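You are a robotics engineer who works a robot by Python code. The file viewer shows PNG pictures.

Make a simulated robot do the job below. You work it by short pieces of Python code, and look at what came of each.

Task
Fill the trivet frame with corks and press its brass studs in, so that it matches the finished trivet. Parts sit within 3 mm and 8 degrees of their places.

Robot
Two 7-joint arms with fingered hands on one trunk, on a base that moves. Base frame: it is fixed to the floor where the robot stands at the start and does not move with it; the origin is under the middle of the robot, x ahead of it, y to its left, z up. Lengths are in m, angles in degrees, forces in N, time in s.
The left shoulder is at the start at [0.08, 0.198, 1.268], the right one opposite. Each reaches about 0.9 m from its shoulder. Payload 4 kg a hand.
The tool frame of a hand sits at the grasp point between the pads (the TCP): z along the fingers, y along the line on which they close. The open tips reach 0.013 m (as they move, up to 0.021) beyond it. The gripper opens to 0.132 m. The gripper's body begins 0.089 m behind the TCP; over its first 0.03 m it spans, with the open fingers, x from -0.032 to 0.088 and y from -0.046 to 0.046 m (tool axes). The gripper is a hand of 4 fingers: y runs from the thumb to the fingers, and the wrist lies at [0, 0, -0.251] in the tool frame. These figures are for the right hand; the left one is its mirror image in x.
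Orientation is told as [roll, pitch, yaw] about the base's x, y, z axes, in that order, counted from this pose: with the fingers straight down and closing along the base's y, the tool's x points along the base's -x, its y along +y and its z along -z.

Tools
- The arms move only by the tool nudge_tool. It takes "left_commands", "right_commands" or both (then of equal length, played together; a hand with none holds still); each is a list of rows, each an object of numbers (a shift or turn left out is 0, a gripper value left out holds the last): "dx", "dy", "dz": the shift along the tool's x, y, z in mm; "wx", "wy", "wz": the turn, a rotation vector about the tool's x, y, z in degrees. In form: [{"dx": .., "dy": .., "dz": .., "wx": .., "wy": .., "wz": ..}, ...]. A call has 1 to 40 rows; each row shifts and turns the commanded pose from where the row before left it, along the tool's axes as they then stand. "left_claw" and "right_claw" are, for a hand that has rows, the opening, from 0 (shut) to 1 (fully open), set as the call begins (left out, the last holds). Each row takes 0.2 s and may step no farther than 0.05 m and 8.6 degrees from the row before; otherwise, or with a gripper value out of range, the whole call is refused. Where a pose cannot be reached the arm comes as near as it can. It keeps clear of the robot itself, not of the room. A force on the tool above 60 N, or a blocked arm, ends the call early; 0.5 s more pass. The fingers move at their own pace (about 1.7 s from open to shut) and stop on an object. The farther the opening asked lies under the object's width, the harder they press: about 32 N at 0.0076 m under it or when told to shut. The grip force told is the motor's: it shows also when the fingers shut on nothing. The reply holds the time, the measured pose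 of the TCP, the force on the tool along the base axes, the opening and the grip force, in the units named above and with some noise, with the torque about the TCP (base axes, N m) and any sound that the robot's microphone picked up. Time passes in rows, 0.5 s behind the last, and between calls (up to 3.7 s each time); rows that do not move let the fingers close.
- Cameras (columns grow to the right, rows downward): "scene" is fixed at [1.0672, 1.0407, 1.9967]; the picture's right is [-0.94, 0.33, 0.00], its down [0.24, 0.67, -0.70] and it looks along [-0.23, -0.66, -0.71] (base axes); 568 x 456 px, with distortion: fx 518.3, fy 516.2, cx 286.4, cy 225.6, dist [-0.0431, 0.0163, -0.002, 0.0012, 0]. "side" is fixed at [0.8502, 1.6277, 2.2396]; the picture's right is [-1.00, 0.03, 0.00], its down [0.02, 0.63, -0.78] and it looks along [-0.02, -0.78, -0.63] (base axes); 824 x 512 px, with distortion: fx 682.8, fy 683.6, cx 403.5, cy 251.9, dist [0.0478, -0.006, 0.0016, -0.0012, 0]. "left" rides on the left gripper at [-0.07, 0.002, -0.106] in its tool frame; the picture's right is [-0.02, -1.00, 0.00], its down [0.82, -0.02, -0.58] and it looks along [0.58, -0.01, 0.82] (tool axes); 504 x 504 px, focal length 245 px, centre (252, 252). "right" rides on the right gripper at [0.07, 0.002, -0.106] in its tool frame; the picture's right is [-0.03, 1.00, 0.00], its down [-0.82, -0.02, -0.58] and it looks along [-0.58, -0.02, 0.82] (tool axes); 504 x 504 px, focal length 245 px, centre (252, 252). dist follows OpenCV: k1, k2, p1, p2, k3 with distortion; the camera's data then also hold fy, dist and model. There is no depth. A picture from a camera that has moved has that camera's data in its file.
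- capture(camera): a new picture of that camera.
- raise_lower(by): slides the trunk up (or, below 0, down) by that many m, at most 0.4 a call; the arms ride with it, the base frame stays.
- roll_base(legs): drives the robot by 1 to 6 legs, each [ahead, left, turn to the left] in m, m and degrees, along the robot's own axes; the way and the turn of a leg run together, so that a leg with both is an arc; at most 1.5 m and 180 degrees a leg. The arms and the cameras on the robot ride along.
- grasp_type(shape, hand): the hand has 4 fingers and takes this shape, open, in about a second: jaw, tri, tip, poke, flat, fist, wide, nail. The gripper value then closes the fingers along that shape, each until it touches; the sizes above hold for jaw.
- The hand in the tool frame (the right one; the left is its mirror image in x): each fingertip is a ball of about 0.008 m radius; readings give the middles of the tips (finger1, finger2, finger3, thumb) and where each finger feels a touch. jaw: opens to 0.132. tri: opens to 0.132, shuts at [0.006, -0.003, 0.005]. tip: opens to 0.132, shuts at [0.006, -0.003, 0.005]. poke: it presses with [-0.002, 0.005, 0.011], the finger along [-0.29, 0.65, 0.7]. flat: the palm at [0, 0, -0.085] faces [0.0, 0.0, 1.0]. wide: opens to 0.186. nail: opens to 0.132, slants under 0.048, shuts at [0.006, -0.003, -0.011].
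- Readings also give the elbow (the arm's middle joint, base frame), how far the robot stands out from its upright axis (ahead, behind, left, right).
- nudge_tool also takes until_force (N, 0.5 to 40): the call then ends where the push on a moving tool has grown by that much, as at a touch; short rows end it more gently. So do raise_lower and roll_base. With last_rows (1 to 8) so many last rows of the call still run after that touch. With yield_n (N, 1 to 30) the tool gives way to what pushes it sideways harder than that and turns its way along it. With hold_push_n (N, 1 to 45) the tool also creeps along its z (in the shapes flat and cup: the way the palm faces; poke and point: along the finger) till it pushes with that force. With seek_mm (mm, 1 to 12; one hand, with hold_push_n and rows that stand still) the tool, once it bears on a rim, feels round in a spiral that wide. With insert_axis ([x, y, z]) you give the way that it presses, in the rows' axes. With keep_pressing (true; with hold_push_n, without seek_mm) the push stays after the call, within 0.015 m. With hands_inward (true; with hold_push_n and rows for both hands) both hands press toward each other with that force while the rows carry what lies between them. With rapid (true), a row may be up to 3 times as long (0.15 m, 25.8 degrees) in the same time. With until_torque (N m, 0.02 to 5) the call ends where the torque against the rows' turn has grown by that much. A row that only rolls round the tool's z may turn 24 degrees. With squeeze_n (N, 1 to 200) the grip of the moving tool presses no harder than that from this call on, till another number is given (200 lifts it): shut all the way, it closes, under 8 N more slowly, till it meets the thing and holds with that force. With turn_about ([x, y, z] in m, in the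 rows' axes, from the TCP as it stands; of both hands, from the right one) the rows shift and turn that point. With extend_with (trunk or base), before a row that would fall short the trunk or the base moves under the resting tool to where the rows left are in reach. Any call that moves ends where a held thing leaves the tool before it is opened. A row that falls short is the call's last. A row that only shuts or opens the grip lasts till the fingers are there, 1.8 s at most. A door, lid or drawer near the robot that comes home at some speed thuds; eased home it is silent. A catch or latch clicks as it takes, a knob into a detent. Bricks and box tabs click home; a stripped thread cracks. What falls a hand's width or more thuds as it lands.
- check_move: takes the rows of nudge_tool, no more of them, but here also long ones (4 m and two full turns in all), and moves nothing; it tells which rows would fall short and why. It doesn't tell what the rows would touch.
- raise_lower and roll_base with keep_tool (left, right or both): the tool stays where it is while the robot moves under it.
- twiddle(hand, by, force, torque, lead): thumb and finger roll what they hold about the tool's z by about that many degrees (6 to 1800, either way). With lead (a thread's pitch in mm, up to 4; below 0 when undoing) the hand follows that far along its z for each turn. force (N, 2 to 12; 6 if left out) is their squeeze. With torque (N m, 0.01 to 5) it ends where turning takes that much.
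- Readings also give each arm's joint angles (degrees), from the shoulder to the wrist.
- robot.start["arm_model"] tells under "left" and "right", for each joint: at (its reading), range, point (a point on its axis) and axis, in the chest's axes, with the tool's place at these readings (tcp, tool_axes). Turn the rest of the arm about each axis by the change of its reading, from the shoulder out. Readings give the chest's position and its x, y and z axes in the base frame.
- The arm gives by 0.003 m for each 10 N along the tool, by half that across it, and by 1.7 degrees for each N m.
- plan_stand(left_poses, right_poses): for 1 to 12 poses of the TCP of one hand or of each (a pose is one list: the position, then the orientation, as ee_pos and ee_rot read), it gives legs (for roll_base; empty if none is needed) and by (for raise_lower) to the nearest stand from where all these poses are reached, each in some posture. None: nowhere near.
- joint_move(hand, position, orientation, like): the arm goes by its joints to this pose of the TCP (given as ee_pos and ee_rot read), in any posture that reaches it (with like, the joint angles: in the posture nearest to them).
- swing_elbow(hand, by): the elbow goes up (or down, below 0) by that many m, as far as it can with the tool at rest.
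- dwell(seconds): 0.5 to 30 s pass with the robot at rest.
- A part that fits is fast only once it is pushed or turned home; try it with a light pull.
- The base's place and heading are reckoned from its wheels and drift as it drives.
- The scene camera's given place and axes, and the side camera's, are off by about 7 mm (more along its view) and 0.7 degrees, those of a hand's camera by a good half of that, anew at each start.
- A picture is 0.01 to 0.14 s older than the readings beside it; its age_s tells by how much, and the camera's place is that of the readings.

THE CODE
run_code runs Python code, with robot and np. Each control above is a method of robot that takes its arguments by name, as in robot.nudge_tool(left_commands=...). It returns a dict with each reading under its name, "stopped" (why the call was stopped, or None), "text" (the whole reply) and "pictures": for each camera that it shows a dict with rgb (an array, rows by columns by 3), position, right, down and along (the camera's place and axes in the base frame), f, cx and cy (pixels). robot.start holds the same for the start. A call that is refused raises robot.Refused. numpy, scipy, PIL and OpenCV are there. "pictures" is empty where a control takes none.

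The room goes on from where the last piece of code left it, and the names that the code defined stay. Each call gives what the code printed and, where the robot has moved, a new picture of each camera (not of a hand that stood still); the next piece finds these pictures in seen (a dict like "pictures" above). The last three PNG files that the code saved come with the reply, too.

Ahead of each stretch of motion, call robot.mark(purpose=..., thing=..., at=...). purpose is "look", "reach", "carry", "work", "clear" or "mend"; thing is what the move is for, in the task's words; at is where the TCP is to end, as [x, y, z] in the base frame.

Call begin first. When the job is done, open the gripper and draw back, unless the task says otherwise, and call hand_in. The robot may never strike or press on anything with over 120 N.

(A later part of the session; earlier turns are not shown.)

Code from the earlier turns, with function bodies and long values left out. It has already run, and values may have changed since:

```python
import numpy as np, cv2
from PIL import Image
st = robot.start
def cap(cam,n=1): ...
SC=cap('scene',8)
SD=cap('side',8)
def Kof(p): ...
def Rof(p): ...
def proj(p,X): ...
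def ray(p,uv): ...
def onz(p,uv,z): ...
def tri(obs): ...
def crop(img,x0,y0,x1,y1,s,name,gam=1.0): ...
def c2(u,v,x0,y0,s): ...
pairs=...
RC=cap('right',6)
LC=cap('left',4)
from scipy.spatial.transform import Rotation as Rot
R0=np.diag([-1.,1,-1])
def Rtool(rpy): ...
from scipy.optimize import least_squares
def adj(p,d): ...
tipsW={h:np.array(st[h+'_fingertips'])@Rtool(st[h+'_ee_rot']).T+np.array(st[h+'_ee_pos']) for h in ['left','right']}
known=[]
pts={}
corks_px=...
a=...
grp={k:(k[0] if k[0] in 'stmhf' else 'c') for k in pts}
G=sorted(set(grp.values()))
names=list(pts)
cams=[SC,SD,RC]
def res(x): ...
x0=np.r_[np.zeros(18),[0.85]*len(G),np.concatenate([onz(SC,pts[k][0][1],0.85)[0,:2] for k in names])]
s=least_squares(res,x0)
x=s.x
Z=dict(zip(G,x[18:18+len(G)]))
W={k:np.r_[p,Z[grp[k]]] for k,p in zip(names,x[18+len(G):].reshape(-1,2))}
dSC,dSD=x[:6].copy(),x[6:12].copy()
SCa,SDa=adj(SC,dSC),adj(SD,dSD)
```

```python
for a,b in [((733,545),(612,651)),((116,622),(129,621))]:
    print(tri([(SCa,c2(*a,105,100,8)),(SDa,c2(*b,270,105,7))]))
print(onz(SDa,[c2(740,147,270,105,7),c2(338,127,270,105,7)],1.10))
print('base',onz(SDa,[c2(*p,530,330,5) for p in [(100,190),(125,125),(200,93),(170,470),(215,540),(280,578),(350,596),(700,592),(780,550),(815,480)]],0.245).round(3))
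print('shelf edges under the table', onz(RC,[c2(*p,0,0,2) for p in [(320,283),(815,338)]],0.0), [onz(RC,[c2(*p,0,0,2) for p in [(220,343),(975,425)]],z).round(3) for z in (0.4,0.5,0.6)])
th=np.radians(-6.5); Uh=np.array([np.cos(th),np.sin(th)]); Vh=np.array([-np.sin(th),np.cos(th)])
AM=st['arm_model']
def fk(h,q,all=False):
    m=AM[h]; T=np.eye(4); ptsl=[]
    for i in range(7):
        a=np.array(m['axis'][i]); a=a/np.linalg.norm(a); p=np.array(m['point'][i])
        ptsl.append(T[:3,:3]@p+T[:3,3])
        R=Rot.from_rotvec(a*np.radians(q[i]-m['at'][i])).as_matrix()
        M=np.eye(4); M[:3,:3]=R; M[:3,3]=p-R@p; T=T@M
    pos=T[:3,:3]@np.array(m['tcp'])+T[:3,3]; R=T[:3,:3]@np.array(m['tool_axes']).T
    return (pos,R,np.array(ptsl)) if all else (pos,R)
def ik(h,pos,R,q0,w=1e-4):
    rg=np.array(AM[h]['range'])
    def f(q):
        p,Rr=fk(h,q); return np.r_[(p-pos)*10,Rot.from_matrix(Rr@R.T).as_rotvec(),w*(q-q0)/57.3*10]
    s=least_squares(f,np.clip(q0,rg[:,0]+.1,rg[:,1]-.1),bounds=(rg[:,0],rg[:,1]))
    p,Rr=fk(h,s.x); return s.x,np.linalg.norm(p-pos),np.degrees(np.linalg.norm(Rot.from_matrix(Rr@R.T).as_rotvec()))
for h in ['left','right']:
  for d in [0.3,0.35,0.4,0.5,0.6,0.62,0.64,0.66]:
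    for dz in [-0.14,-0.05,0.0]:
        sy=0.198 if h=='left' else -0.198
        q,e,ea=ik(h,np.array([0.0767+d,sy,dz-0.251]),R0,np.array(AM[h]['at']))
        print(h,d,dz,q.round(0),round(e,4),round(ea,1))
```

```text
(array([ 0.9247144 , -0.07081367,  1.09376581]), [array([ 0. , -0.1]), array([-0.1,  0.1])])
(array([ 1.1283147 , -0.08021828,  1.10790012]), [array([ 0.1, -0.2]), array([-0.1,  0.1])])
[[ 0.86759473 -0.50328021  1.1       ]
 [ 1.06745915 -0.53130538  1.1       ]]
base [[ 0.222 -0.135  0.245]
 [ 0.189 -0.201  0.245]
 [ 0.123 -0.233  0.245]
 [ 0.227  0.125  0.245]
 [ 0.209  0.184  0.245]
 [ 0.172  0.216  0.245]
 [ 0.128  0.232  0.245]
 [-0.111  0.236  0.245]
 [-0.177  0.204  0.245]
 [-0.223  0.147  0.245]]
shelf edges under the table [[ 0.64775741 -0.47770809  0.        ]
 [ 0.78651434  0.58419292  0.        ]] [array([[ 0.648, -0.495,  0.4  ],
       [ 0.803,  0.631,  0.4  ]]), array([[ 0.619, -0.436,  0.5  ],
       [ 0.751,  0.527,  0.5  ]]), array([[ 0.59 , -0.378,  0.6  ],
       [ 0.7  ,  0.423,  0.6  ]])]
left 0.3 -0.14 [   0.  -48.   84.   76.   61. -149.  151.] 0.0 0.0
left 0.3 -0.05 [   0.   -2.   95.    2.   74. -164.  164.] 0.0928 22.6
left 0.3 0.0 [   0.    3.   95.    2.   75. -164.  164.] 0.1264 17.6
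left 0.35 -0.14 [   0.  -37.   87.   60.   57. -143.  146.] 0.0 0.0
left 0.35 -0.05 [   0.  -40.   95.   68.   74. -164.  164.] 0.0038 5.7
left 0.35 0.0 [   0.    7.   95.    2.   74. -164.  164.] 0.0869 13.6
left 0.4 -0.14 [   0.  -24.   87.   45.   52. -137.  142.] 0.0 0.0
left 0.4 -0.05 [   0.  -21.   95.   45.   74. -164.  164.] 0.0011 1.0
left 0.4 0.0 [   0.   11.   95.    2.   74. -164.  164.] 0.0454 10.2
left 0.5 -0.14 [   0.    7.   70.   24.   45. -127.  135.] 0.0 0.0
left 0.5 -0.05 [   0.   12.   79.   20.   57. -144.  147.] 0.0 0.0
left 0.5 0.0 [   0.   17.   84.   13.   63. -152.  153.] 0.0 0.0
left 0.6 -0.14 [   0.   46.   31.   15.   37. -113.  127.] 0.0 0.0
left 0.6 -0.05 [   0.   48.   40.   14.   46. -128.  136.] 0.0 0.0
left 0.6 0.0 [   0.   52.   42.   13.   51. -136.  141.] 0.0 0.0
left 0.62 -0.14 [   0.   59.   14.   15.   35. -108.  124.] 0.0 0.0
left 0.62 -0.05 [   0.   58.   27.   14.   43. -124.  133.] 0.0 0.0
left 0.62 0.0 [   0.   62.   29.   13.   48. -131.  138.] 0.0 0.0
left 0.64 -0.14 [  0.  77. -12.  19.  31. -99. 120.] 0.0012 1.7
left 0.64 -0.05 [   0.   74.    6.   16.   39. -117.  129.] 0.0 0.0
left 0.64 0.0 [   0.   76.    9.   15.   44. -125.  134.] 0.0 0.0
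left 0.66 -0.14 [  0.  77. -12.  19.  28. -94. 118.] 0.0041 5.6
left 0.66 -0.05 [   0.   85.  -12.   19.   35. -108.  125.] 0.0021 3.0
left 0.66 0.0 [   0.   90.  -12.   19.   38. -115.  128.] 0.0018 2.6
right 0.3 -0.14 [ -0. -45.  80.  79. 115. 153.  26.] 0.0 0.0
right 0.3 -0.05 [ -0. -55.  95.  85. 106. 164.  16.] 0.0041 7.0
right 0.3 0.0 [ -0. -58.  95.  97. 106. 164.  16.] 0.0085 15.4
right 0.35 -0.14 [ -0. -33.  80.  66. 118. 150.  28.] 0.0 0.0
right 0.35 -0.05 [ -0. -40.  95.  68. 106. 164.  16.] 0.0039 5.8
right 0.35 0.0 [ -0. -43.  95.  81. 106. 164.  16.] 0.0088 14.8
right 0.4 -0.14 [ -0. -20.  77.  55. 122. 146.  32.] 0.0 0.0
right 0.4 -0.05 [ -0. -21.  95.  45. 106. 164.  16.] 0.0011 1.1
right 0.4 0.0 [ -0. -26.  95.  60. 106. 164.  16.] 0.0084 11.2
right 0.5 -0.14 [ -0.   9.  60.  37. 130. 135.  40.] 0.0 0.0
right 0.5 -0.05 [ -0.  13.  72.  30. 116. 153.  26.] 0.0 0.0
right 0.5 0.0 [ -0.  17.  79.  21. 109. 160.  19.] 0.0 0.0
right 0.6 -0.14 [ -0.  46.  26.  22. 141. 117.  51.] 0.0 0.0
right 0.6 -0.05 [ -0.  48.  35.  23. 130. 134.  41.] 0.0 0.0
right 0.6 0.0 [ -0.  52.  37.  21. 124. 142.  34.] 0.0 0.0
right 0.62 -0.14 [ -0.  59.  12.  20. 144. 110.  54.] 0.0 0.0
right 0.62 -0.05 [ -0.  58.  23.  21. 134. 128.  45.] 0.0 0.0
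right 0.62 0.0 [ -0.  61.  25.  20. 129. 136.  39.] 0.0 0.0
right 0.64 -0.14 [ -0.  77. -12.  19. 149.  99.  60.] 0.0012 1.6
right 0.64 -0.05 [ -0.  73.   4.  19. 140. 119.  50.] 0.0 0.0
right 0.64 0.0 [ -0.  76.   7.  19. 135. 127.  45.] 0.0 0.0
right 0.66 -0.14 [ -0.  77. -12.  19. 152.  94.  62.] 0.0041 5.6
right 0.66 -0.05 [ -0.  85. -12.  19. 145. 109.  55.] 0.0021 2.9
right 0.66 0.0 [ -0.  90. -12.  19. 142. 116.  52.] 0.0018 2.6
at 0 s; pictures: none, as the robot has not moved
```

```python
q2,q3,q4=np.meshgrid(np.arange(-64,122,1.),np.arange(-10,93.1,1.),np.arange(4,145,1.),indexing='ij')
S=q2+q3+q4
a1=np.radians(q2+0.2);a2=np.radians(q2+q3+12.3);a3=np.radians(S-6.6)
r=0.168*np.sin(a1)+0.1717*np.sin(a2)+0.307*np.sin(a3); zz=-(0.168*np.cos(a1)+0.1717*np.cos(a2)+0.307*np.cos(a3))
ok=(S<=114)
for dz in np.arange(-0.30,0.01,0.02):
    m=ok&(abs(zz-dz)<0.003)
    print(round(dz,2), r[m].min().round(3), r[m].max().round(3))
del q2,q3,q4,S,a1,a2,a3,r,zz,ok
def uv(p): return np.array([p[0]*Uh[0]+p[1]*Uh[1],p[0]*Vh[0]+p[1]*Vh[1]])
def xy(u,v): return u*Uh+v*Vh
for k in W: print(k,uv(W[k]).round(3),end='; ')
print()
# second table
for a,b in [((308,126),(497,178)),((261,9),(494,63))]:
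    X,e=tri([(SCa,a),(SDa,b)]); print(X.round(3),uv(X).round(3),e)
X,e=tri([(SCa,(270,106)),(SDa,(459,162))]); print('box',X.round(3),uv(X).round(3),e)
```

```text
-0.3 -0.574 0.574
-0.28 -0.584 0.584
-0.26 -0.591 0.593
-0.24 -0.598 0.601
-0.22 0.054 0.609
-0.2 0.065 0.615
-0.18 0.076 0.622
-0.16 0.084 0.627
-0.14 0.205 0.632
-0.12 0.241 0.636
-0.1 0.362 0.639
-0.08 0.404 0.642
-0.06 0.43 0.644
-0.04 0.45 0.645
-0.02 0.465 0.646
0.0 0.478 0.647
s1 [1.053 0.145]; s2 [0.873 0.15 ]; s3 [1.059 0.327]; s4 [0.878 0.332]; t1 [0.755 0.169]; t2 [0.756 0.213]; t3 [0.757 0.259]; t4 [0.759 0.304]; m1 [1.113 0.131]; m2 [0.695 0.141]; m3 [1.126 0.619]; m4 [0.708 0.63 ]; A6 [0.937 0.598]; C6 [0.776 0.601]; C1 [0.77  0.372]; A1 [0.93  0.369]; A2 [0.932 0.412]; A3 [0.933 0.459]; A4 [0.934 0.506]; A5 [0.935 0.551]; B1 [0.85  0.369]; B2 [0.851 0.415]; B3 [0.853 0.462]; B4 [0.854 0.508]; B5 [0.855 0.554]; B6 [0.857 0.599]; C2 [0.771 0.417]; C3 [0.772 0.463]; C4 [0.774 0.509]; C5 [0.775 0.555]; h1 [ 0.881 -0.383]; h2 [ 0.698 -0.389]; h3 [ 0.876 -0.204]; h4 [ 0.694 -0.208]; f1 [ 0.889 -0.392]; f2 [ 0.69  -0.397]; f3 [ 0.884 -0.192]; f4 [ 0.686 -0.198]; 
[ 0.441 -0.447  0.894] [ 0.488 -0.394] [array([ 1. , -4.2]), array([-1.7,  4. ])]
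[ 0.295 -1.508  0.88 ] [ 0.464 -1.465] [array([-0.1, -0.9]), array([-0.1,  1. ])]
box [ 0.564 -0.532  0.933] [ 0.621 -0.465] [array([-0.1,  0.8]), array([ 0.2, -0.8])]
at 0 s; pictures: none, as the robot has not moved
```

```python
from scipy.spatial.transform import Slerp
LAST={'r':st}
def pose(h,r=None):
    r=r or LAST['r']; return np.array(r[h+'_ee_pos'],float),Rtool(r[h+'_ee_rot'])
def Ryaw(yaw,tilt=0,tdir=0):
    # tool down with this yaw; tips swung by tilt (deg) toward the heading tdir
    ax=np.array([np.sin(np.radians(tdir)),-np.cos(np.radians(tdir)),0])
    return Rot.from_rotvec(ax*np.radians(tilt)).as_matrix()@Rtool([0,0,yaw])
def rows_from(p0,Ra,poses):
    rows=[];p,R=p0,Ra
    for pn,Rn in poses:
        d=R.T@(pn-p)*1000; w=np.degrees(Rot.from_matrix(R.T@Rn).as_rotvec())
        rows.append(dict(dx=float(d[0]),dy=float(d[1]),dz=float(d[2]),wx=float(w[0]),wy=float(w[1]),wz=float(w[2])))
        p,R=pn,Rn
    return rows
def dense(way,blend=0.03,rb=None):
    # way: list of (p,R); corners rounded by quadratic Beziers; returns dense poses
    P_=[np.array(w[0],float) for w in way]; rs=Rot.from_matrix([w[1] for w in way]); sl=Slerp(np.arange(len(way)),rs)
    Q=[np.r_[p,i] for i,p in enumerate(P_)]; out=[Q[0]]; cur=Q[0]
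    for i in range(1,len(Q)-1):
        b=blend[i-1] if isinstance(blend,(list,tuple)) else blend
        l0=max(np.linalg.norm(P_[i]-P_[i-1]),1e-6); l1=max(np.linalg.norm(P_[i+1]-P_[i]),1e-6)
        a=Q[i]+(Q[i-1]-Q[i])*min(b/l0,0.5 if i>1 else 0.9); c=Q[i]+(Q[i+1]-Q[i])*min(b/l1,0.5 if i<len(Q)-2 else 0.9)
        for t in np.linspace(0,1,60)[1:]: out.append(cur+(a-cur)*t)
        for t in np.linspace(0,1,30)[1:]: out.append((1-t)**2*a+2*t*(1-t)*Q[i]+t*t*c)
        cur=c
    for t in np.linspace(0,1,60)[1:]: out.append(cur+(Q[-1]-cur)*t)
    out=np.array(out); return out[:,:3],out[:,3],sl
def timed(way,blend=0.03,vmax=0.047,wmax=8.0,n=None,acc=0.35):
    Pd,par,sl=dense(way,blend); par=np.clip(par,0,len(way)-1); Rd=sl(par)
    ds=np.maximum(np.linalg.norm(np.diff(Pd,axis=0),axis=1)/vmax,np.degrees((Rd[:-1].inv()*Rd[1:]).magnitude())/wmax)+1e-9
    s=np.r_[0,np.cumsum(ds)]; L=s[-1]
    def prof(n): 
        k=np.arange(n); return np.minimum(1,np.minimum((k+.7)*acc,(n-1-k+.6)*acc))
    if n is None:
        n=1
        while prof(n).sum()<L: n+=1
    v=prof(n); sk=np.cumsum(v)/v.sum()*L
    pk=np.array([np.interp(sk,s,Pd[:,j]) for j in range(3)]).T; Rk=sl(np.clip(np.interp(sk,s,par),0,len(way)-1)).as_matrix()
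    return list(zip(pk,Rk))
def show(r,hs=('left',)):
    LAST['r']=r
    print('t',r['time'],'stopped',r['stopped'])
    for h in hs: print(h,r[h+'_ee_pos'],r[h+'_ee_rot'],'F',r[h+'_ft_force'],'w',r[h+'_width'],'g',r[h+'_gripper_force'],'q',r[h+'_joint angles'])
# the stand
HEAD=-41.5
BASE=xy(0.344,0.042); print(BASE)
Rb=Rot.from_euler('z',HEAD,degrees=True).as_matrix()
def pre(p,R):  # pose that becomes (p,R) after lifting 0.05 and driving
    return Rb.T@(np.array(p)-np.r_[BASE,0.05])+[0.0028,0.0018,0],Rb.T@R
gl=pre(np.r_[xy(0.86,0.27),0.965],Ryaw(-98))
gr=pre(np.r_[xy(0.52,-0.39),0.99],Ryaw(13,20,13))
print(gl[0],gr[0])
tl=timed([pose('left'),gl]); tr=timed([pose('right'),gr]); n=max(len(tl),len(tr))
rl=rows_from(*pose('left'),timed([pose('left'),gl],n=n)); rr=rows_from(*pose('right'),timed([pose('right'),gr],n=n))
print(n); print(robot.check_move(left_commands=rl,right_commands=rr)['text'])
```

```text
[0.34654325 0.00278811]
[0.29470703 0.48453211 0.915     ] [ 0.39475578 -0.25112423  0.94      ]
10
left hand would fall short: row 1, 2, 3, 4, 5, 6, 7, 8, 9, 10 (row 1: joint 3, 6 at its end (1 is at the shoulder); short by 0.008 m and 1.0 degrees; another posture of the arm reaches the last pose; with extend_with the robot looks for a place from which the rows are in reach)
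right hand would fall short: row 7, 10 (row 7: the arm would meet the robot's body; short by 0.025 m and 7.0 degrees; the last pose is in reach with the trunk moved by 0.05 m; with extend_with the robot looks for a place from which the rows are in reach)
left fingertips at the last pose, as now bent (base frame): [[0.366, 0.509, 0.912], [0.346, 0.539, 0.912], [0.223, 0.458, 0.911], [0.243, 0.428, 0.911]]
right fingertips at the last pose, as now bent (base frame): [[0.325, -0.221, 0.929], [0.344, -0.193, 0.941], [0.465, -0.279, 0.942], [0.445, -0.307, 0.929]]
at 0 s; pictures: scene, side
```

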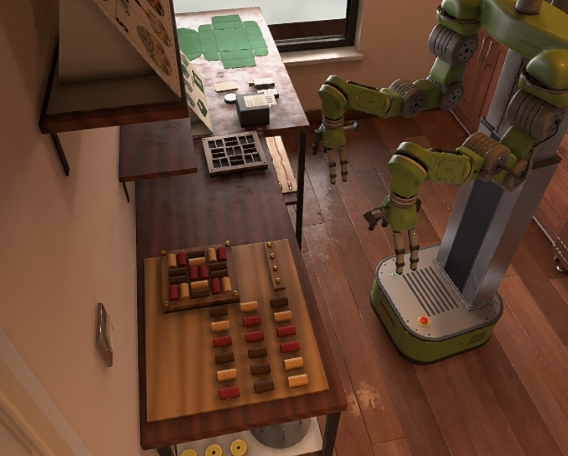

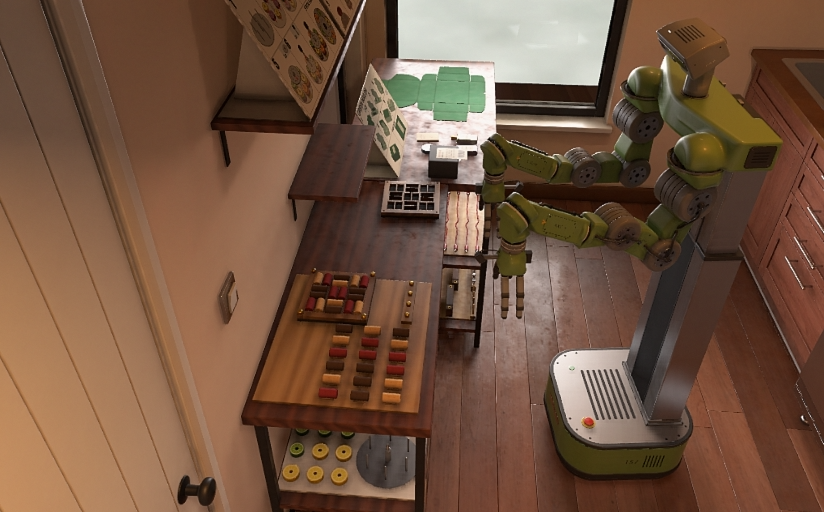

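```python
gl=pre(np.r_[xy(0.87,0.30),0.96],Ryaw(-98))
gr=pre(np.r_[xy(0.52,-0.47),0.99],Ryaw(25,15,25))
print(gl[0],gr[0])
wl=[pose('left'),(np.array([0.50,0.41,0.96]),Ryaw(-20)),gl]; wr=[pose('right'),(np.array([0.50,-0.22,0.945]),Ryaw(30,8,30)),gr]
n=max(len(timed(wl,0.08)),len(timed(wr,0.08)))
rl=rows_from(*pose('left'),timed(wl,0.08,n=n)); rr=rows_from(*pose('right'),timed(wr,0.08,n=n))
print(n); print(robot.check_move(left_commands=rl,right_commands=rr)['text'])
```

```text
[0.28569125 0.51484243 0.91      ] [ 0.4406419  -0.31665639  0.94      ]
12
every row is in reach
left fingertips at the last pose, as now bent (base frame): [[0.357, 0.539, 0.907], [0.337, 0.569, 0.906], [0.214, 0.488, 0.906], [0.234, 0.458, 0.906]]
right fingertips at the last pose, as now bent (base frame): [[0.366, -0.302, 0.93], [0.379, -0.27, 0.94], [0.515, -0.329, 0.94], [0.501, -0.361, 0.931]]
at 0 s; pictures: scene, side
```

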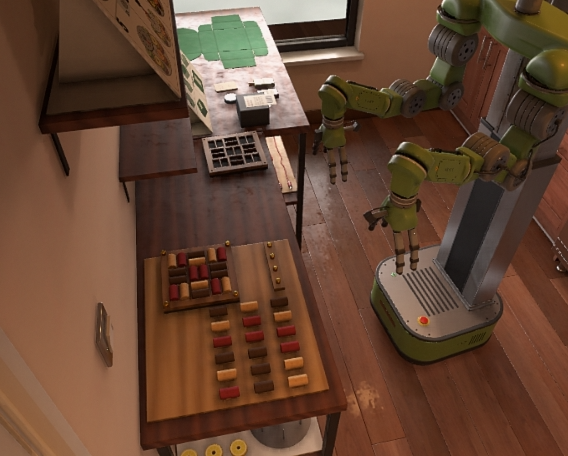

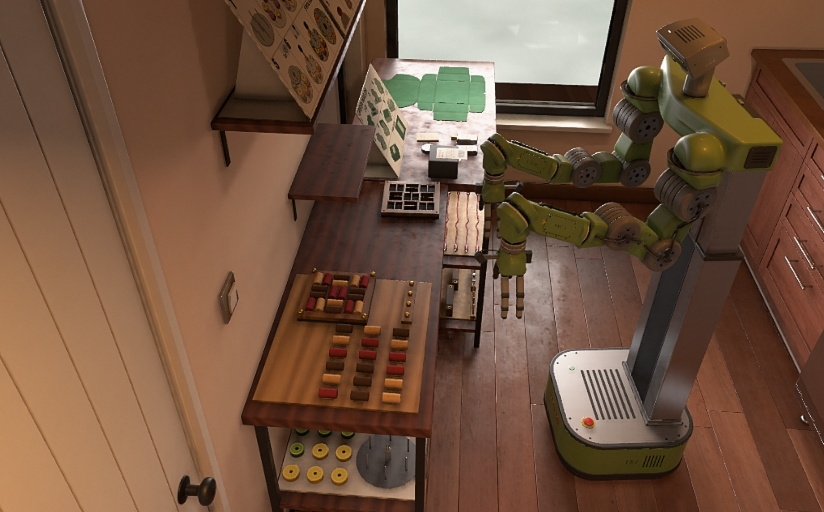

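```python
robot.mark(purpose='reach',thing='corks',at=[float(v) for v in np.r_[xy(0.87,0.30),0.96]])
r=robot.grasp_type(shape='tip',hand='left'); show(r); print(r['left_fingertips'])
r=robot.nudge_tool(left_commands=rl,right_commands=rr,left_claw=0.46); show(r,('left','right')); print(r['left_fingertips'])
r=robot.raise_lower(by=0.05); show(r,('left','right')); print(r['text'])
```

```text
t 0.9 stopped None
left [0.5388, 0.341, 1.0672] [0.0, 0.2, 0.1] F [-0.4, -0.6, -0.4] w 0.1321 g 0.0 q [17.2, 18.1, 95.7, 4.3, 74.3, -164.0, 147.0]
[[-0.0182, 0.0737, 0.0048], [0.0176, 0.0735, 0.0051], [0.0178, -0.0735, 0.005], [-0.0173, -0.0732, 0.0051]]
t 4.4 stopped None
left [0.2851, 0.5158, 0.9106] [0.1, -0.1, -56.5] F [-0.2, -0.2, 0.1] w 0.0606 g 0.1 q [57.4, -27.3, 87.4, 56.0, 67.7, -156.6, 43.7]
right [0.4405, -0.3171, 0.94] [0.0, -15.3, 66.5] F [0.0, -0.4, 0.0] w 0.132 g 0.1 q [28.4, -28.0, 93.3, 51.3, 127.1, 159.3, -67.2]
[[-0.0181, 0.038, 0.0061], [0.0187, 0.0377, 0.0053], [0.0187, -0.0381, 0.0063], [-0.0179, -0.0378, 0.0052]]
t 5.7 stopped None
left [0.2846, 0.5135, 0.9609] [0.1, -0.2, -56.5] F [0.0, -0.3, 0.3] w 0.0606 g 0.0 q [57.3, -27.4, 87.6, 56.1, 68.3, -157.2, 44.3]
right [0.439, -0.316, 0.9879] [0.0, -15.3, 66.5] F [0.4, 0.6, 0.8] w 0.132 g 0.0 q [28.4, -28.1, 93.5, 51.4, 126.6, 159.8, -67.6]
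time: 5.7
left_ee_pos: [0.2846, 0.5135, 0.9609]
left_ee_rot: [0.1, -0.2, -56.5]
left_ft_force: [0.0, -0.3, 0.3]
left_moment: [-0.03, -0.02, 0.02]
left_width: 0.0606
left_gripper_force: 0.0
left_shape: tip
left_fingertips: [[-0.0181, 0.038, 0.0061], [0.0187, 0.0377, 0.0053], [0.0187, -0.0381, 0.0063], [-0.0179, -0.0378, 0.0052]]
left_joint angles: [57.3, -27.4, 87.6, 56.1, 68.3, -157.2, 44.3]
left_elbow: [0.1268, 0.2716, 1.1115]
right_ee_pos: [0.439, -0.316, 0.9879]
right_ee_rot: [0.0, -15.3, 66.5]
right_ft_force: [0.4, 0.6, 0.8]
right_moment: [0.01, 0.03, -0.03]
right_width: 0.132
right_gripper_force: 0.0
right_shape: jaw
right_fingertips: [[0.0175, 0.0741, 0.0048], [-0.0172, 0.0737, 0.0053], [-0.0184, -0.0745, 0.0052], [0.018, -0.0744, 0.0051]]
right_joint angles: [28.4, -28.1, 93.5, 51.4, 126.6, 159.8, -67.6]
right_elbow: [0.157, -0.2386, 1.1257]
trunk travel left (down, up): [-0.727, 0.113]
robot x, y, heading: [0.0028, 0.0018, 0.1]
stands out: [0.527, 0.275, 0.576, 0.434]
chest position: [0.0017, 0.0002, 1.3112]
chest axes: [[1.0, 0.0, -0.0012], [0.0, 1.0, -0.0003], [0.0012, 0.0003, 1.0]]
at 6 s; pictures: scene, right, left, side
```

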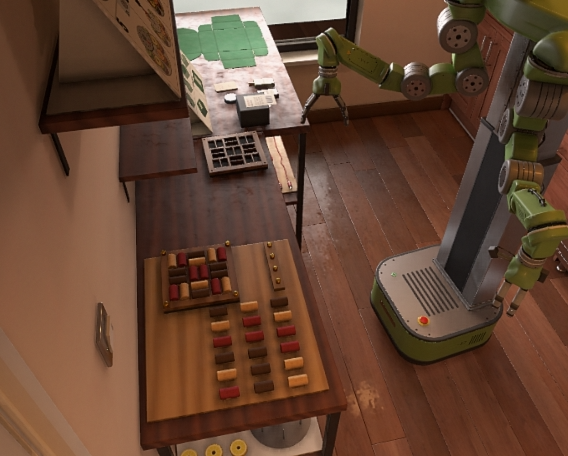

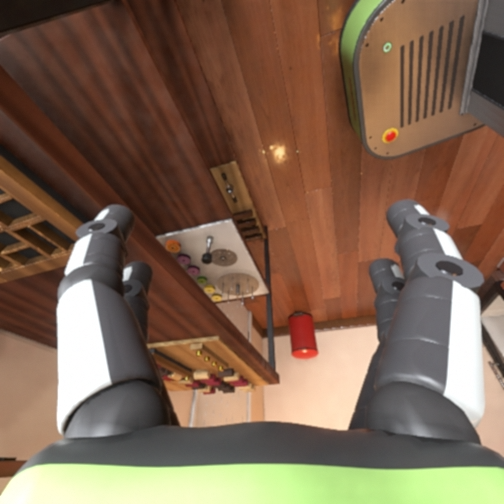

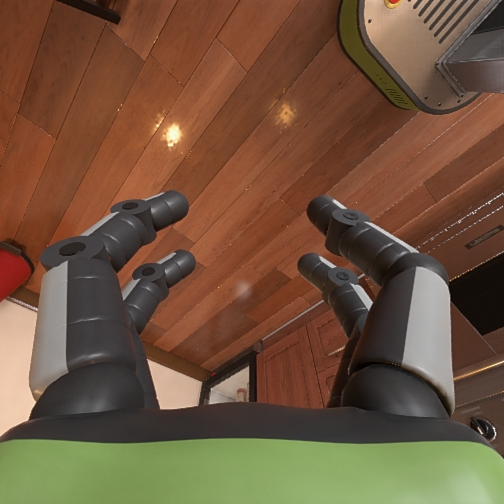

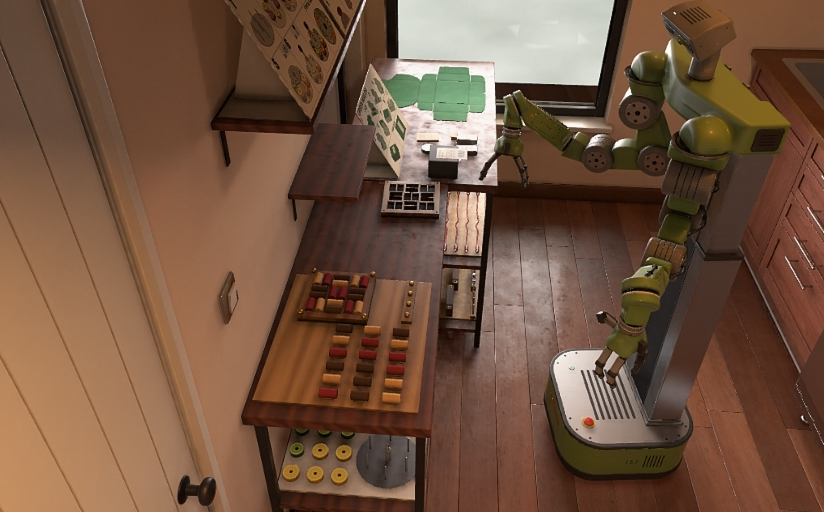

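```python
PRE={'right':cap('right',4),'scene':cap('scene',4),'side':cap('side',4),'r':LAST['r']}
t=np.radians(-41.6); V=np.array([[np.sin(t),-(1-np.cos(t))],[1-np.cos(t),np.sin(t)]])/t
way=np.linalg.solve(V,BASE-[0.0028,0.0018]); print(way)
r=robot.roll_base(legs=[[float(way[0]),float(way[1]),-41.6]]); show(r,('left','right')); print(r['text'])
```

```text
[0.32814957 0.12573291]
t 8.6 stopped None
left [0.877, 0.2057, 0.9622] [0.0, -0.1, -97.8] F [-0.1, -0.7, -1.0] w 0.0608 g 0.0 q [57.3, -27.3, 87.6, 56.0, 68.3, -157.2, 44.3]
right [0.4448, -0.5193, 0.9885] [0.1, -15.1, 25.3] F [0.6, 0.5, -0.1] w 0.132 g 0.2 q [28.3, -28.0, 93.5, 51.2, 126.6, 159.9, -67.6]
time: 8.6
left_ee_pos: [0.877, 0.2057, 0.9622]
left_ee_rot: [0.0, -0.1, -97.8]
left_ft_force: [-0.1, -0.7, -1.0]
left_moment: [0.01, 0.0, 0.01]
left_width: 0.0608
left_gripper_force: 0.0
left_shape: tip
left_fingertips: [[-0.0181, 0.038, 0.0061], [0.0187, 0.0377, 0.0053], [0.0176, -0.0395, 0.0056], [-0.0179, -0.0378, 0.0052]]
left_joint angles: [57.3, -27.3, 87.6, 56.0, 68.3, -157.2, 44.3]
left_elbow: [0.5953, 0.1267, 1.1125]
right_ee_pos: [0.4448, -0.5193, 0.9885]
right_ee_rot: [0.1, -15.1, 25.3]
right_ft_force: [0.6, 0.5, -0.1]
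right_moment: [-0.02, 0.02, 0.03]
right_width: 0.132
right_gripper_force: 0.2
right_shape: jaw
right_fingertips: [[0.0175, 0.0741, 0.0048], [-0.0172, 0.0737, 0.0053], [-0.0184, -0.0745, 0.0052], [0.018, -0.0744, 0.0051]]
right_joint angles: [28.3, -28.0, 93.5, 51.2, 126.6, 159.9, -67.6]
right_elbow: [0.2825, -0.2793, 1.1257]
trunk travel left (down, up): [-0.722, 0.118]
robot x, y, heading: [0.3223, 0.0064, -40.9]
stands out: [0.529, 0.275, 0.576, 0.434]
chest position: [0.3247, 0.0068, 1.3126]
chest axes: [[0.7525, -0.6586, -0.0025], [0.6586, 0.7525, -0.0005], [0.0022, -0.0013, 1.0]]
at 9 s; pictures: scene, right, left, side
```

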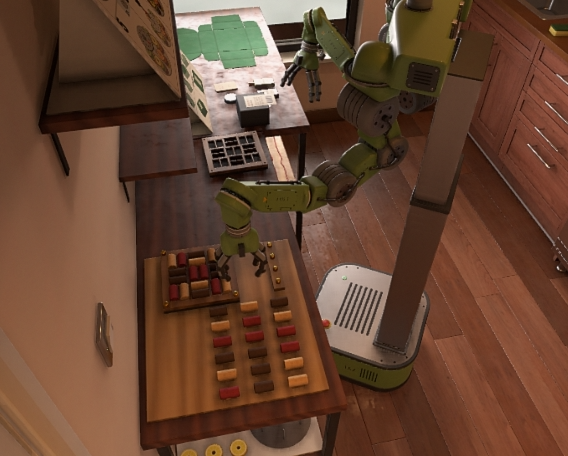

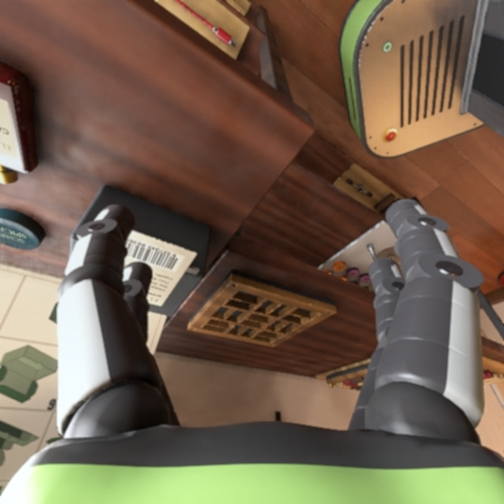

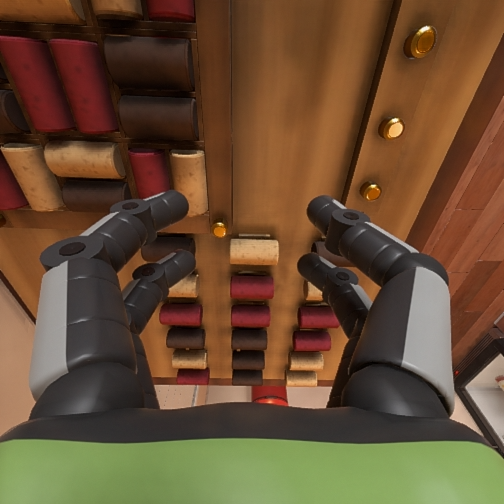

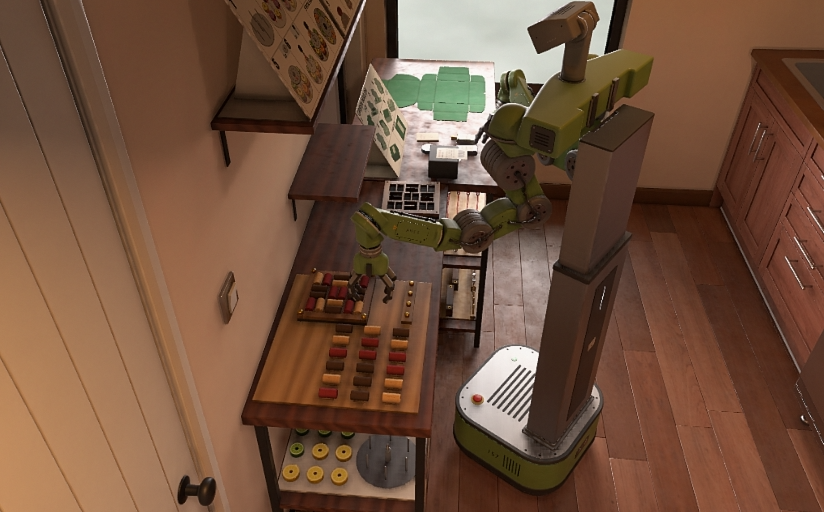

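```python
L1=cap('left',8); R1=cap('right',8); r1=LAST['r']
SC1=cap('scene',4); SD1=cap('side',4)
crop(L1['f32'],0,0,252,252,4,'a.png',0.7)
crop(L1['f32'],200,0,460,400,3,'b.png',0.7)
crop(R1['f32'],175,255,350,360,6,'c.png',0.7)
print({k:v for k,v in L1.items() if k not in('rgb','f32')})
```

```text
{'position': array([0.8667, 0.1353, 1.0689]), 'right': array([-0.994 ,  0.1092, -0.0013]), 'down': array([0.0886, 0.8132, 0.5751]), 'along': array([ 0.064 ,  0.5716, -0.8181]), 'f': 245.1, 'cx': 252.0, 'cy': 252.0, 'age_s': 0.026}
at 9 s; pictures: a.png, b.png, c.png
```

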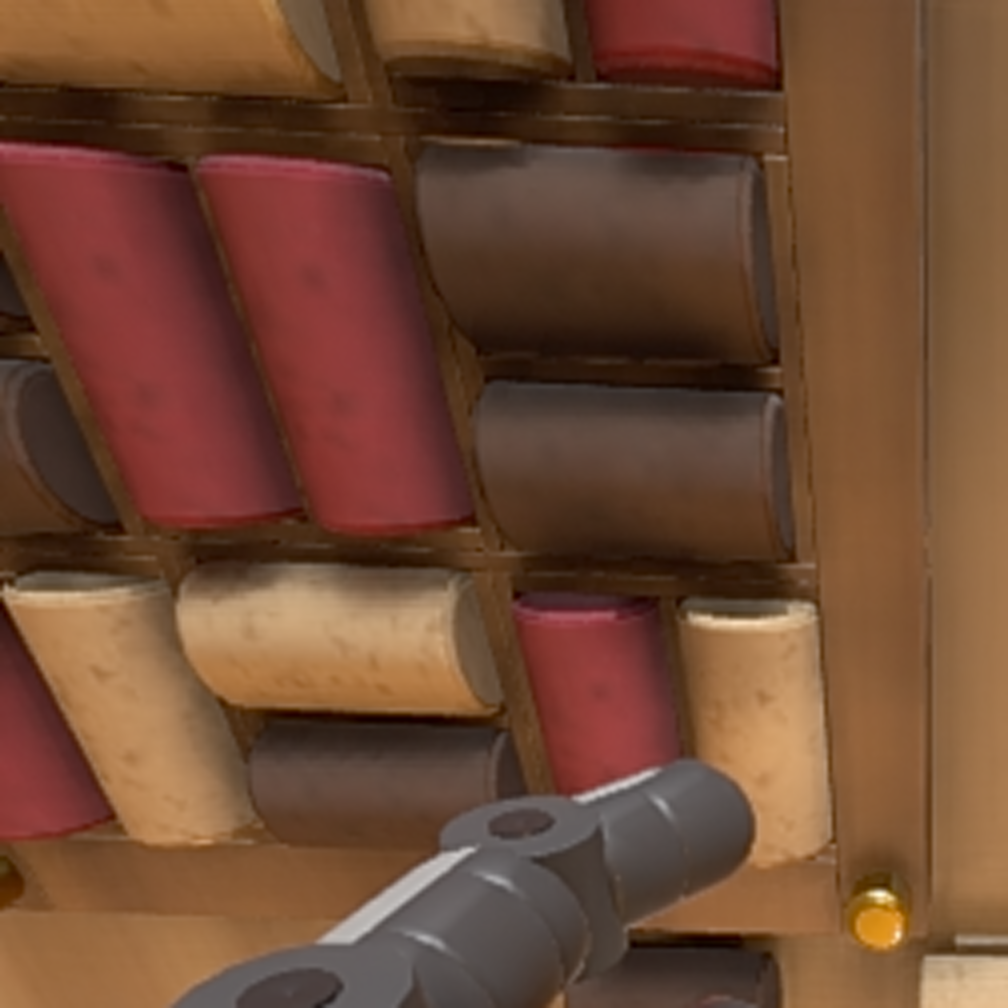

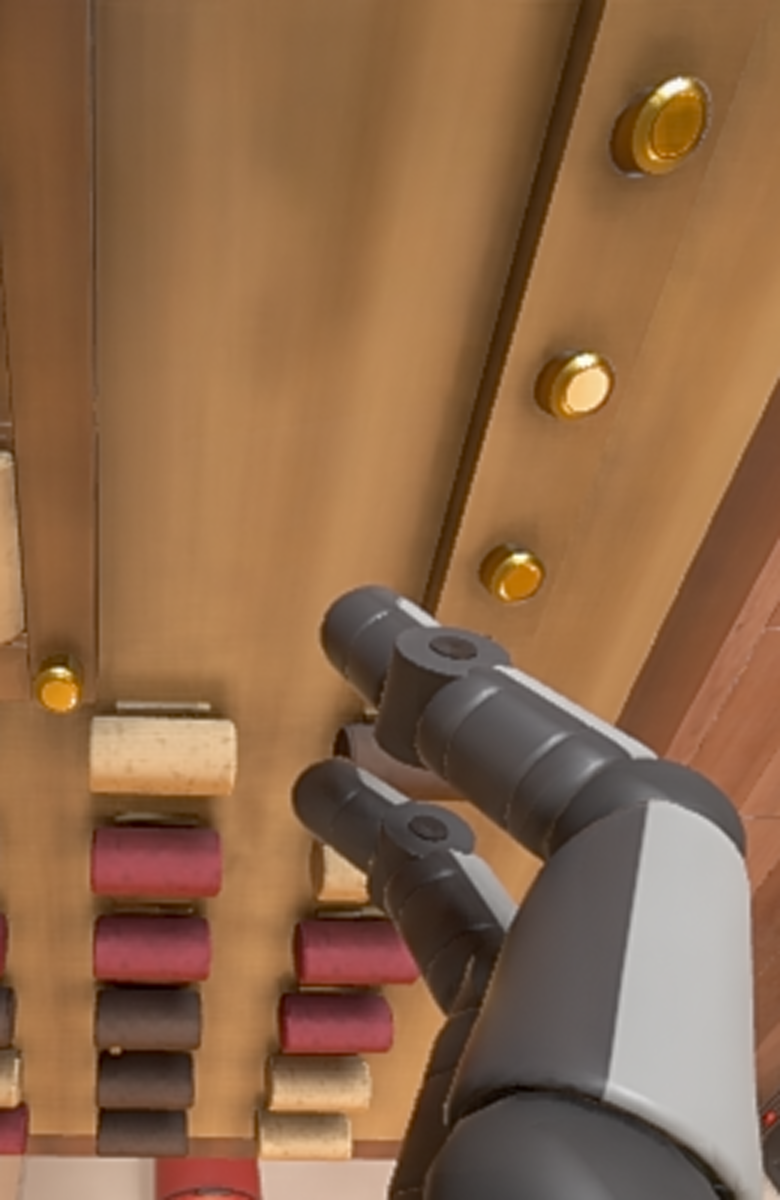

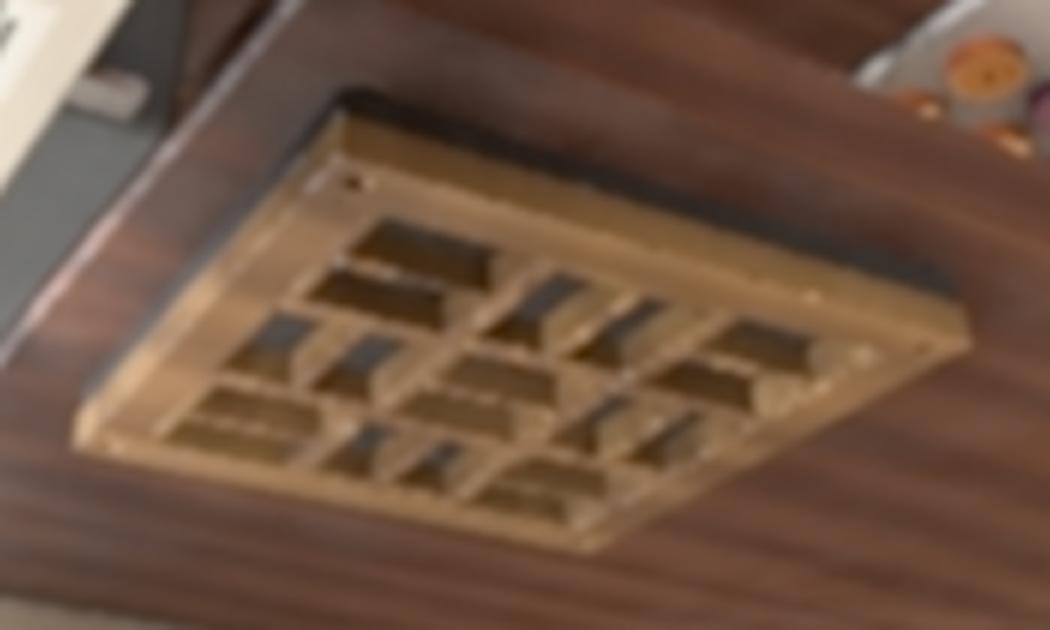

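```python
def camT(p,r,h='left'):
    pt,Rt=pose(h,r); return Rt.T@(p['position']-pt), Rof(p)@Rt
print(camT(LC,st)); print(camT(L1,r1))
def tile(imgs,name,gam=0.6):
    im=np.hstack(imgs); Image.fromarray(np.clip(255*(np.clip(im,0,255)/255)**gam,0,255).astype(np.uint8)).save(name)
def zc(img,cx,cy,hw,s):
    return cv2.resize(img[cy-hw:cy+hw,cx-hw:cx+hw].astype(np.float32),None,fx=s,fy=s,interpolation=cv2.INTER_CUBIC)
top=np.hstack([zc(L1['f32'],x,y,25,6) for x,y in [(172,206),(180,264),(312,268),(323,212)]])
bot=np.hstack([zc(LC['f32'],x,y,25,6) for x,y in [(102,205),(122,264),(371,269),(390,213)]])
tile([np.vstack([top,bot])],'a.png',0.5)
def ortho(p,z,c,half,res=0.0002,ang=-7.9):
    n=int(2*half/res); g=(np.arange(n)+.5)*res-half
    a=np.radians(ang); eu=np.array([np.cos(a),np.sin(a)]); ev=np.array([-np.sin(a),np.cos(a)])
    # picture up = +u, picture left = +v
    VV,UU=np.meshgrid(-g,-g)
    X=np.stack([c[0]+UU*eu[0]+VV*ev[0],c[1]+UU*eu[1]+VV*ev[1],np.full_like(UU,z)],-1)
    Xc=(X-p['position'])@Rof(p).T
    mx=(p['f']*Xc[...,0]/Xc[...,2]+p['cx']).astype(np.float32); my=(p['f']*Xc[...,1]/Xc[...,2]+p['cy']).astype(np.float32)
    return cv2.remap(p['f32'].astype(np.float32),mx,my,cv2.INTER_CUBIC)
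tile([ortho(L1,0.884,(0.96,0.135),0.105)],'b.png',0.6)
```

```text
(array([-0.06910972, -0.00142095, -0.10772078]), array([[-2.21748653e-02, -9.99754086e-01,  2.08529432e-04],
       [ 8.16699898e-01, -1.82349689e-02, -5.76774447e-01],
       [ 5.76636412e-01, -1.26195897e-02,  8.16903418e-01]]))
(array([-0.07133264, -0.00065033, -0.10657566]), array([[-0.0266653 , -0.99964344,  0.00139708],
       [ 0.81674086, -0.0225922 , -0.57656219],
       [ 0.57638817, -0.01423316,  0.81705207]]))
at 9 s; pictures: a.png, b.png
```

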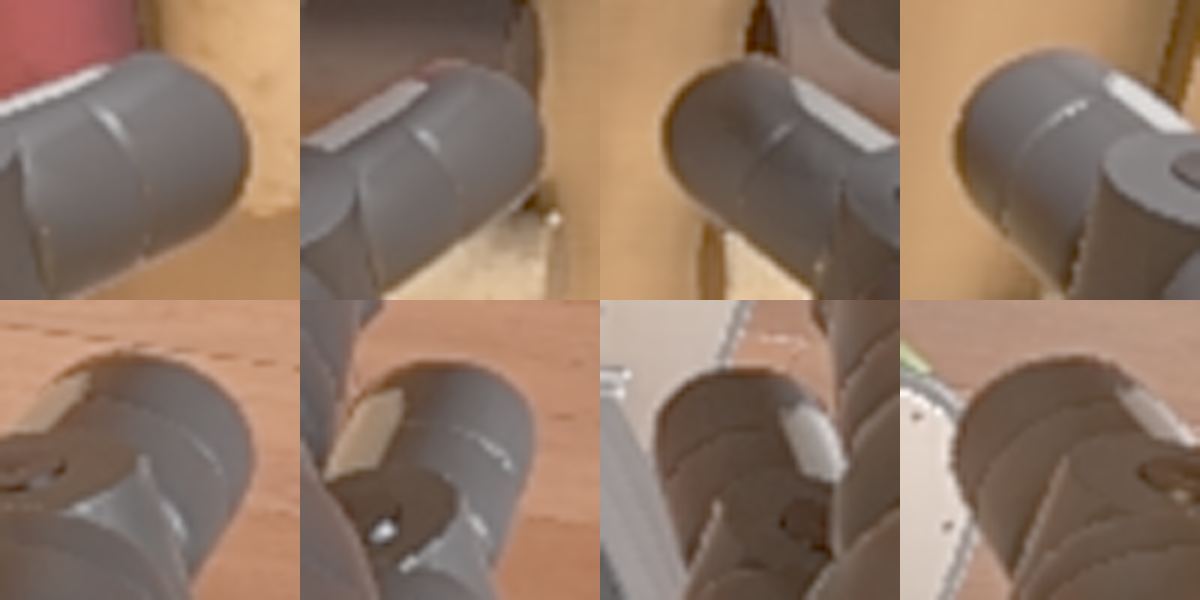

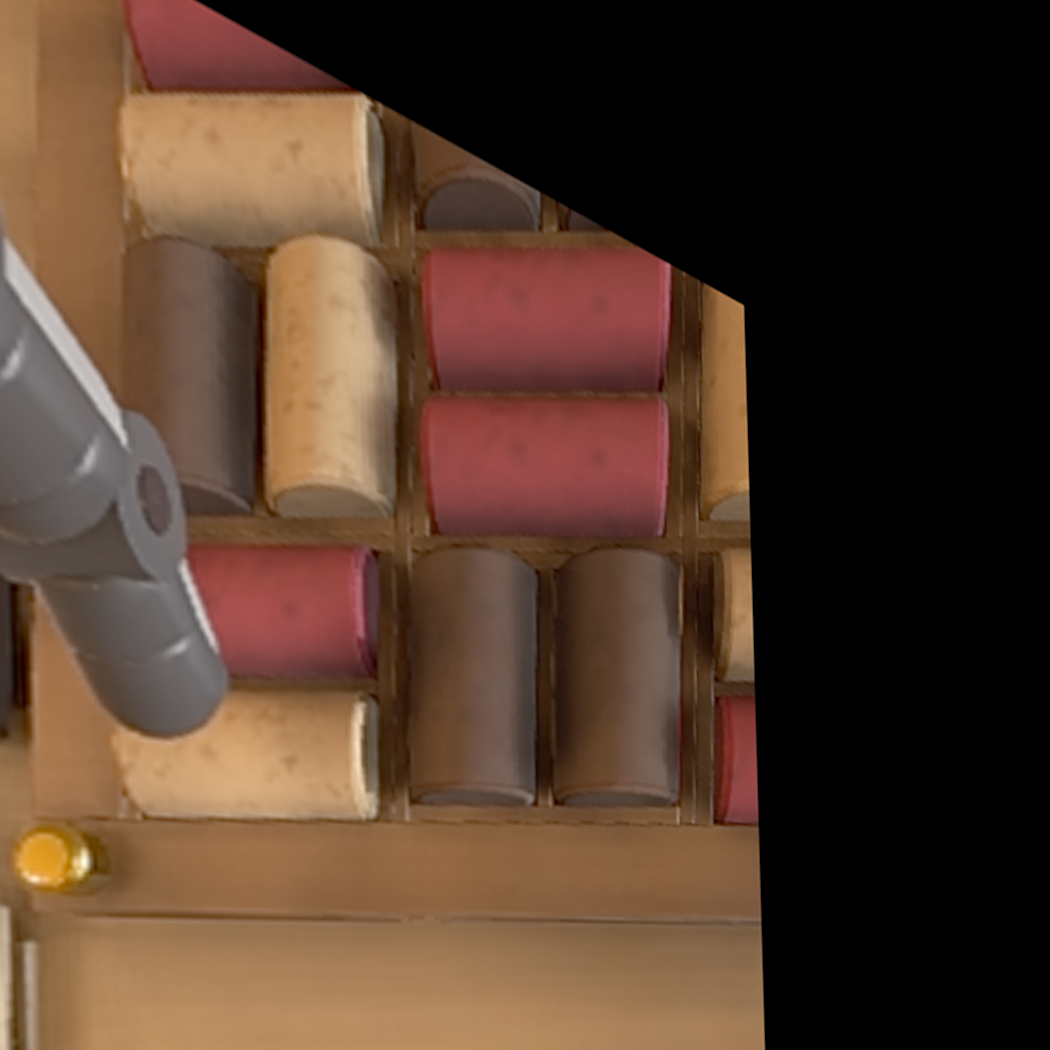

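```python
for i in range(4):
    rr_=robot.capture(camera='left'); p=rr_['pictures']['left']; print(p['position'],p['along'],p['right'],list(rr_.keys()))
print('reply pic',r1['pictures']['left']['position'],r1['pictures']['left']['along'])
print(camT(r1['pictures']['left'],r1)); print(camT(st['pictures']['left'],st)); print(camT(PRE['r']['pictures']['left'],PRE['r']) if 'left' in PRE['r']['pictures'] else None)
# outline points of the tip balls in the 6x tiles
def tl_(pts,i,cx,cy,row): return [c2(u-300*i,v-300*row,cx-25,cy-25,6) for u,v in pts]
tipobs=[]
for i,(cx,cy),pts,T in [(0,(172,206),[(150,54),(200,67),(235,101),(251,150),(238,200),(212,229)],(-0.018,0.038,0.0056)),
 (1,(180,264),[(460,62),(505,73),(534,105),(544,140),(533,180),(510,206)],(0.018,0.038,0.0056)),
 (2,(312,268),[(745,57),(700,69),(673,100),(662,135),(672,175),(695,200)],(0.018,-0.038,0.0056)),
 (3,(323,212),[(1055,47),(1005,60),(970,95),(954,145),(965,192),(990,222)],(-0.018,-0.038,0.0056))]:
    tipobs.append((np.array(T),tl_(pts,i,cx,cy,0)))
for i,(cx,cy),pts,T in [(0,(102,205),[(100,360),(140,353),(190,365),(235,402),(254,450),(243,497)],(-0.018,0.074,0.005)),
 (1,(122,264),[(400,373),(450,361),(495,371),(525,400),(535,440),(528,478)],(0.018,0.074,0.005)),
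 (2,(371,269),[(790,382),(740,369),(695,375),(665,403),(657,440),(662,478)],(0.018,-0.074,0.005)),
 (3,(390,213),[(1110,365),(1070,355),(1015,366),(972,400),(954,445),(963,492)],(-0.018,-0.074,0.005))]:
    tipobs.append((np.array(T),tl_(pts,i,cx,cy,1)))
HE0p=np.array([-0.0702,-0.001,-0.1071]); HE0R=camT(LC,st)[1]
def hecam(d):
    R=HE0R@Rot.from_rotvec(d[3:6]).as_matrix().T
    return dict(position=HE0p+d[:3],right=R[0],down=R[1],along=R[2],f=245.1,cx=251.5,cy=251.5)
def tipres(d,rad):
    c=hecam(d); out=[]
    for T,uvs in tipobs:
        v=ray(c,uvs); w=T-c['position']; out+=list(np.linalg.norm(np.cross(v,w),axis=1)-rad)
    return np.array(out)
s=least_squares(lambda x:np.r_[tipres(x,x[6])/0.0003,x[:3]/0.004,x[3:6]/np.radians(0.4)],np.r_[np.zeros(6),0.008])
print(s.x[:3]*1000,np.degrees(s.x[3:6]),s.x[6],(tipres(s.x,s.x[6])*1000).round(2)); dHE=s.x[:6].copy(); print(hecam(dHE))
```

```text
[0.8667 0.1353 1.0689] [ 0.064   0.5716 -0.8181] [-0.994   0.1092 -0.0013] ['stopped', 'text', 'taken', 'pictures']
[0.8667 0.1353 1.0689] [ 0.064   0.5716 -0.8181] [-0.994   0.1092 -0.0013] ['stopped', 'text', 'taken', 'pictures']
[0.8667 0.1353 1.0689] [ 0.064   0.5716 -0.8181] [-0.994   0.1092 -0.0013] ['stopped', 'text', 'taken', 'pictures']
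[0.8667 0.1353 1.0689] [ 0.064   0.5716 -0.8181] [-0.994   0.1092 -0.0013] ['stopped', 'text', 'taken', 'pictures']
Traceback (most recent call last):
  File "code14", line 4, in <module>
    print('reply pic',r1['pictures']['left']['position'],r1['pictures']['left']['along'])
                      ~~~~~~~~~~~~~~^^^^^^^^
KeyError: 'left'
at 9 s; pictures: none, as the robot has not moved
```

```python
print(seen['left']['position'],seen['left']['along']) if 'left' in seen else print(list(seen))
def tl_(pts,i,cx,cy,row): return [c2(u-300*i,v-300*row,cx-25,cy-25,6) for u,v in pts]
tipobs=[]
for i,(cx,cy),pts_,T in [(0,(172,206),[(150,54),(200,67),(235,101),(251,150),(238,200),(212,229)],(-0.018,0.038,0.0056)),
 (1,(180,264),[(460,62),(505,73),(534,105),(544,140),(533,180),(510,206)],(0.018,0.038,0.0056)),
 (2,(312,268),[(745,57),(700,69),(673,100),(662,135),(672,175),(695,200)],(0.018,-0.038,0.0056)),
 (3,(323,212),[(1055,47),(1005,60),(970,95),(954,145),(965,192),(990,222)],(-0.018,-0.038,0.0056))]:
    tipobs.append((np.array(T),tl_(pts_,i,cx,cy,0)))
for i,(cx,cy),pts_,T in [(0,(102,205),[(100,360),(140,353),(190,365),(235,402),(254,450),(243,497)],(-0.018,0.074,0.005)),
 (1,(122,264),[(400,373),(450,361),(495,371),(525,400),(535,440),(528,478)],(0.018,0.074,0.005)),
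 (2,(371,269),[(790,382),(740,369),(695,375),(665,403),(657,440),(662,478)],(0.018,-0.074,0.005)),
 (3,(390,213),[(1110,365),(1070,355),(1015,366),(972,400),(954,445),(963,492)],(-0.018,-0.074,0.005))]:
    tipobs.append((np.array(T),tl_(pts_,i,cx,cy,1)))
HE0p=np.array([-0.0702,-0.001,-0.1071]); HE0R=camT(LC,st)[1]
def hecam(d):
    R=HE0R@Rot.from_rotvec(d[3:6]).as_matrix().T
    return dict(position=HE0p+d[:3],right=R[0],down=R[1],along=R[2],f=245.1,cx=251.5,cy=251.5)
def tipres(d,rad):
    c=hecam(d); out=[]
    for T,uvs in tipobs:
        v=ray(c,uvs); w=T-c['position']; out+=list(np.linalg.norm(np.cross(v,w),axis=1)-rad)
    return np.array(out)
s=least_squares(lambda x:np.r_[tipres(x,x[6])/0.0003,x[:3]/0.004,x[3:6]/np.radians(0.4)],np.r_[np.zeros(6),0.008])
print(s.x[:3]*1000,np.degrees(s.x[3:6]),s.x[6],(tipres(s.x,s.x[6])*1000).round(2)); dHE=s.x[:6].copy(); print(hecam(dHE))
def fkb(r,h='left'):
    p,R=fk(h,np.array(r[h+'_joint angles'])); C=np.array(r['chest axes']).T
    return C@p+np.array(r['chest position']),C@R
for r_ in (st,PRE['r'],r1):
    p,R=fkb(r_); print(p.round(4),r_['left_ee_pos'],np.degrees(Rot.from_matrix(R@pose('left',r_)[1].T).as_rotvec()).round(2))
```

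```text
[0.8667 0.1353 1.0689] [ 0.064   0.5716 -0.8181]
[-1.15807282  0.81464295 -3.78848922] [ 0.0798004  -0.58065818 -0.50457447] 0.007721073680233595 [ 0.43  0.27 -0.04 -0.24 -0.32 -0.12  0.16 -0.04 -0.35 -0.29 -0.24 -0.03
  0.15 -0.14 -0.48 -0.29 -0.1   0.03  0.23 -0.11 -0.47 -0.44 -0.14  0.29
  0.06  0.17  0.16  0.04  0.   -0.04 -0.36 -0.32  0.    0.11  0.2   0.74
 -0.34 -0.46  0.17  0.29  0.12  0.62  0.18  0.28  0.28  0.23  0.11  0.03]
{'position': array([-0.07135807, -0.00018536, -0.11088849]), 'right': array([-0.03097198, -0.9995192 , -0.00145308]), 'down': array([ 0.82231446, -0.02465449, -0.56849898]), 'along': array([ 0.56818982, -0.01880242,  0.82268269]), 'f': 245.1, 'cx': 251.5, 'cy': 251.5}
[0.5365 0.3376 1.0715] [0.5388, 0.3408, 1.0672] [ 0.16 -0.29 -0.15]
[0.2829 0.5132 0.9622] [0.2846, 0.5135, 0.9609] [ 0.13 -0.15 -0.05]
[0.8741 0.208  0.9633] [0.877, 0.2057, 0.9622] [-0.07 -0.21  0.05]
at 9 s; pictures: none, as the robot has not moved
```

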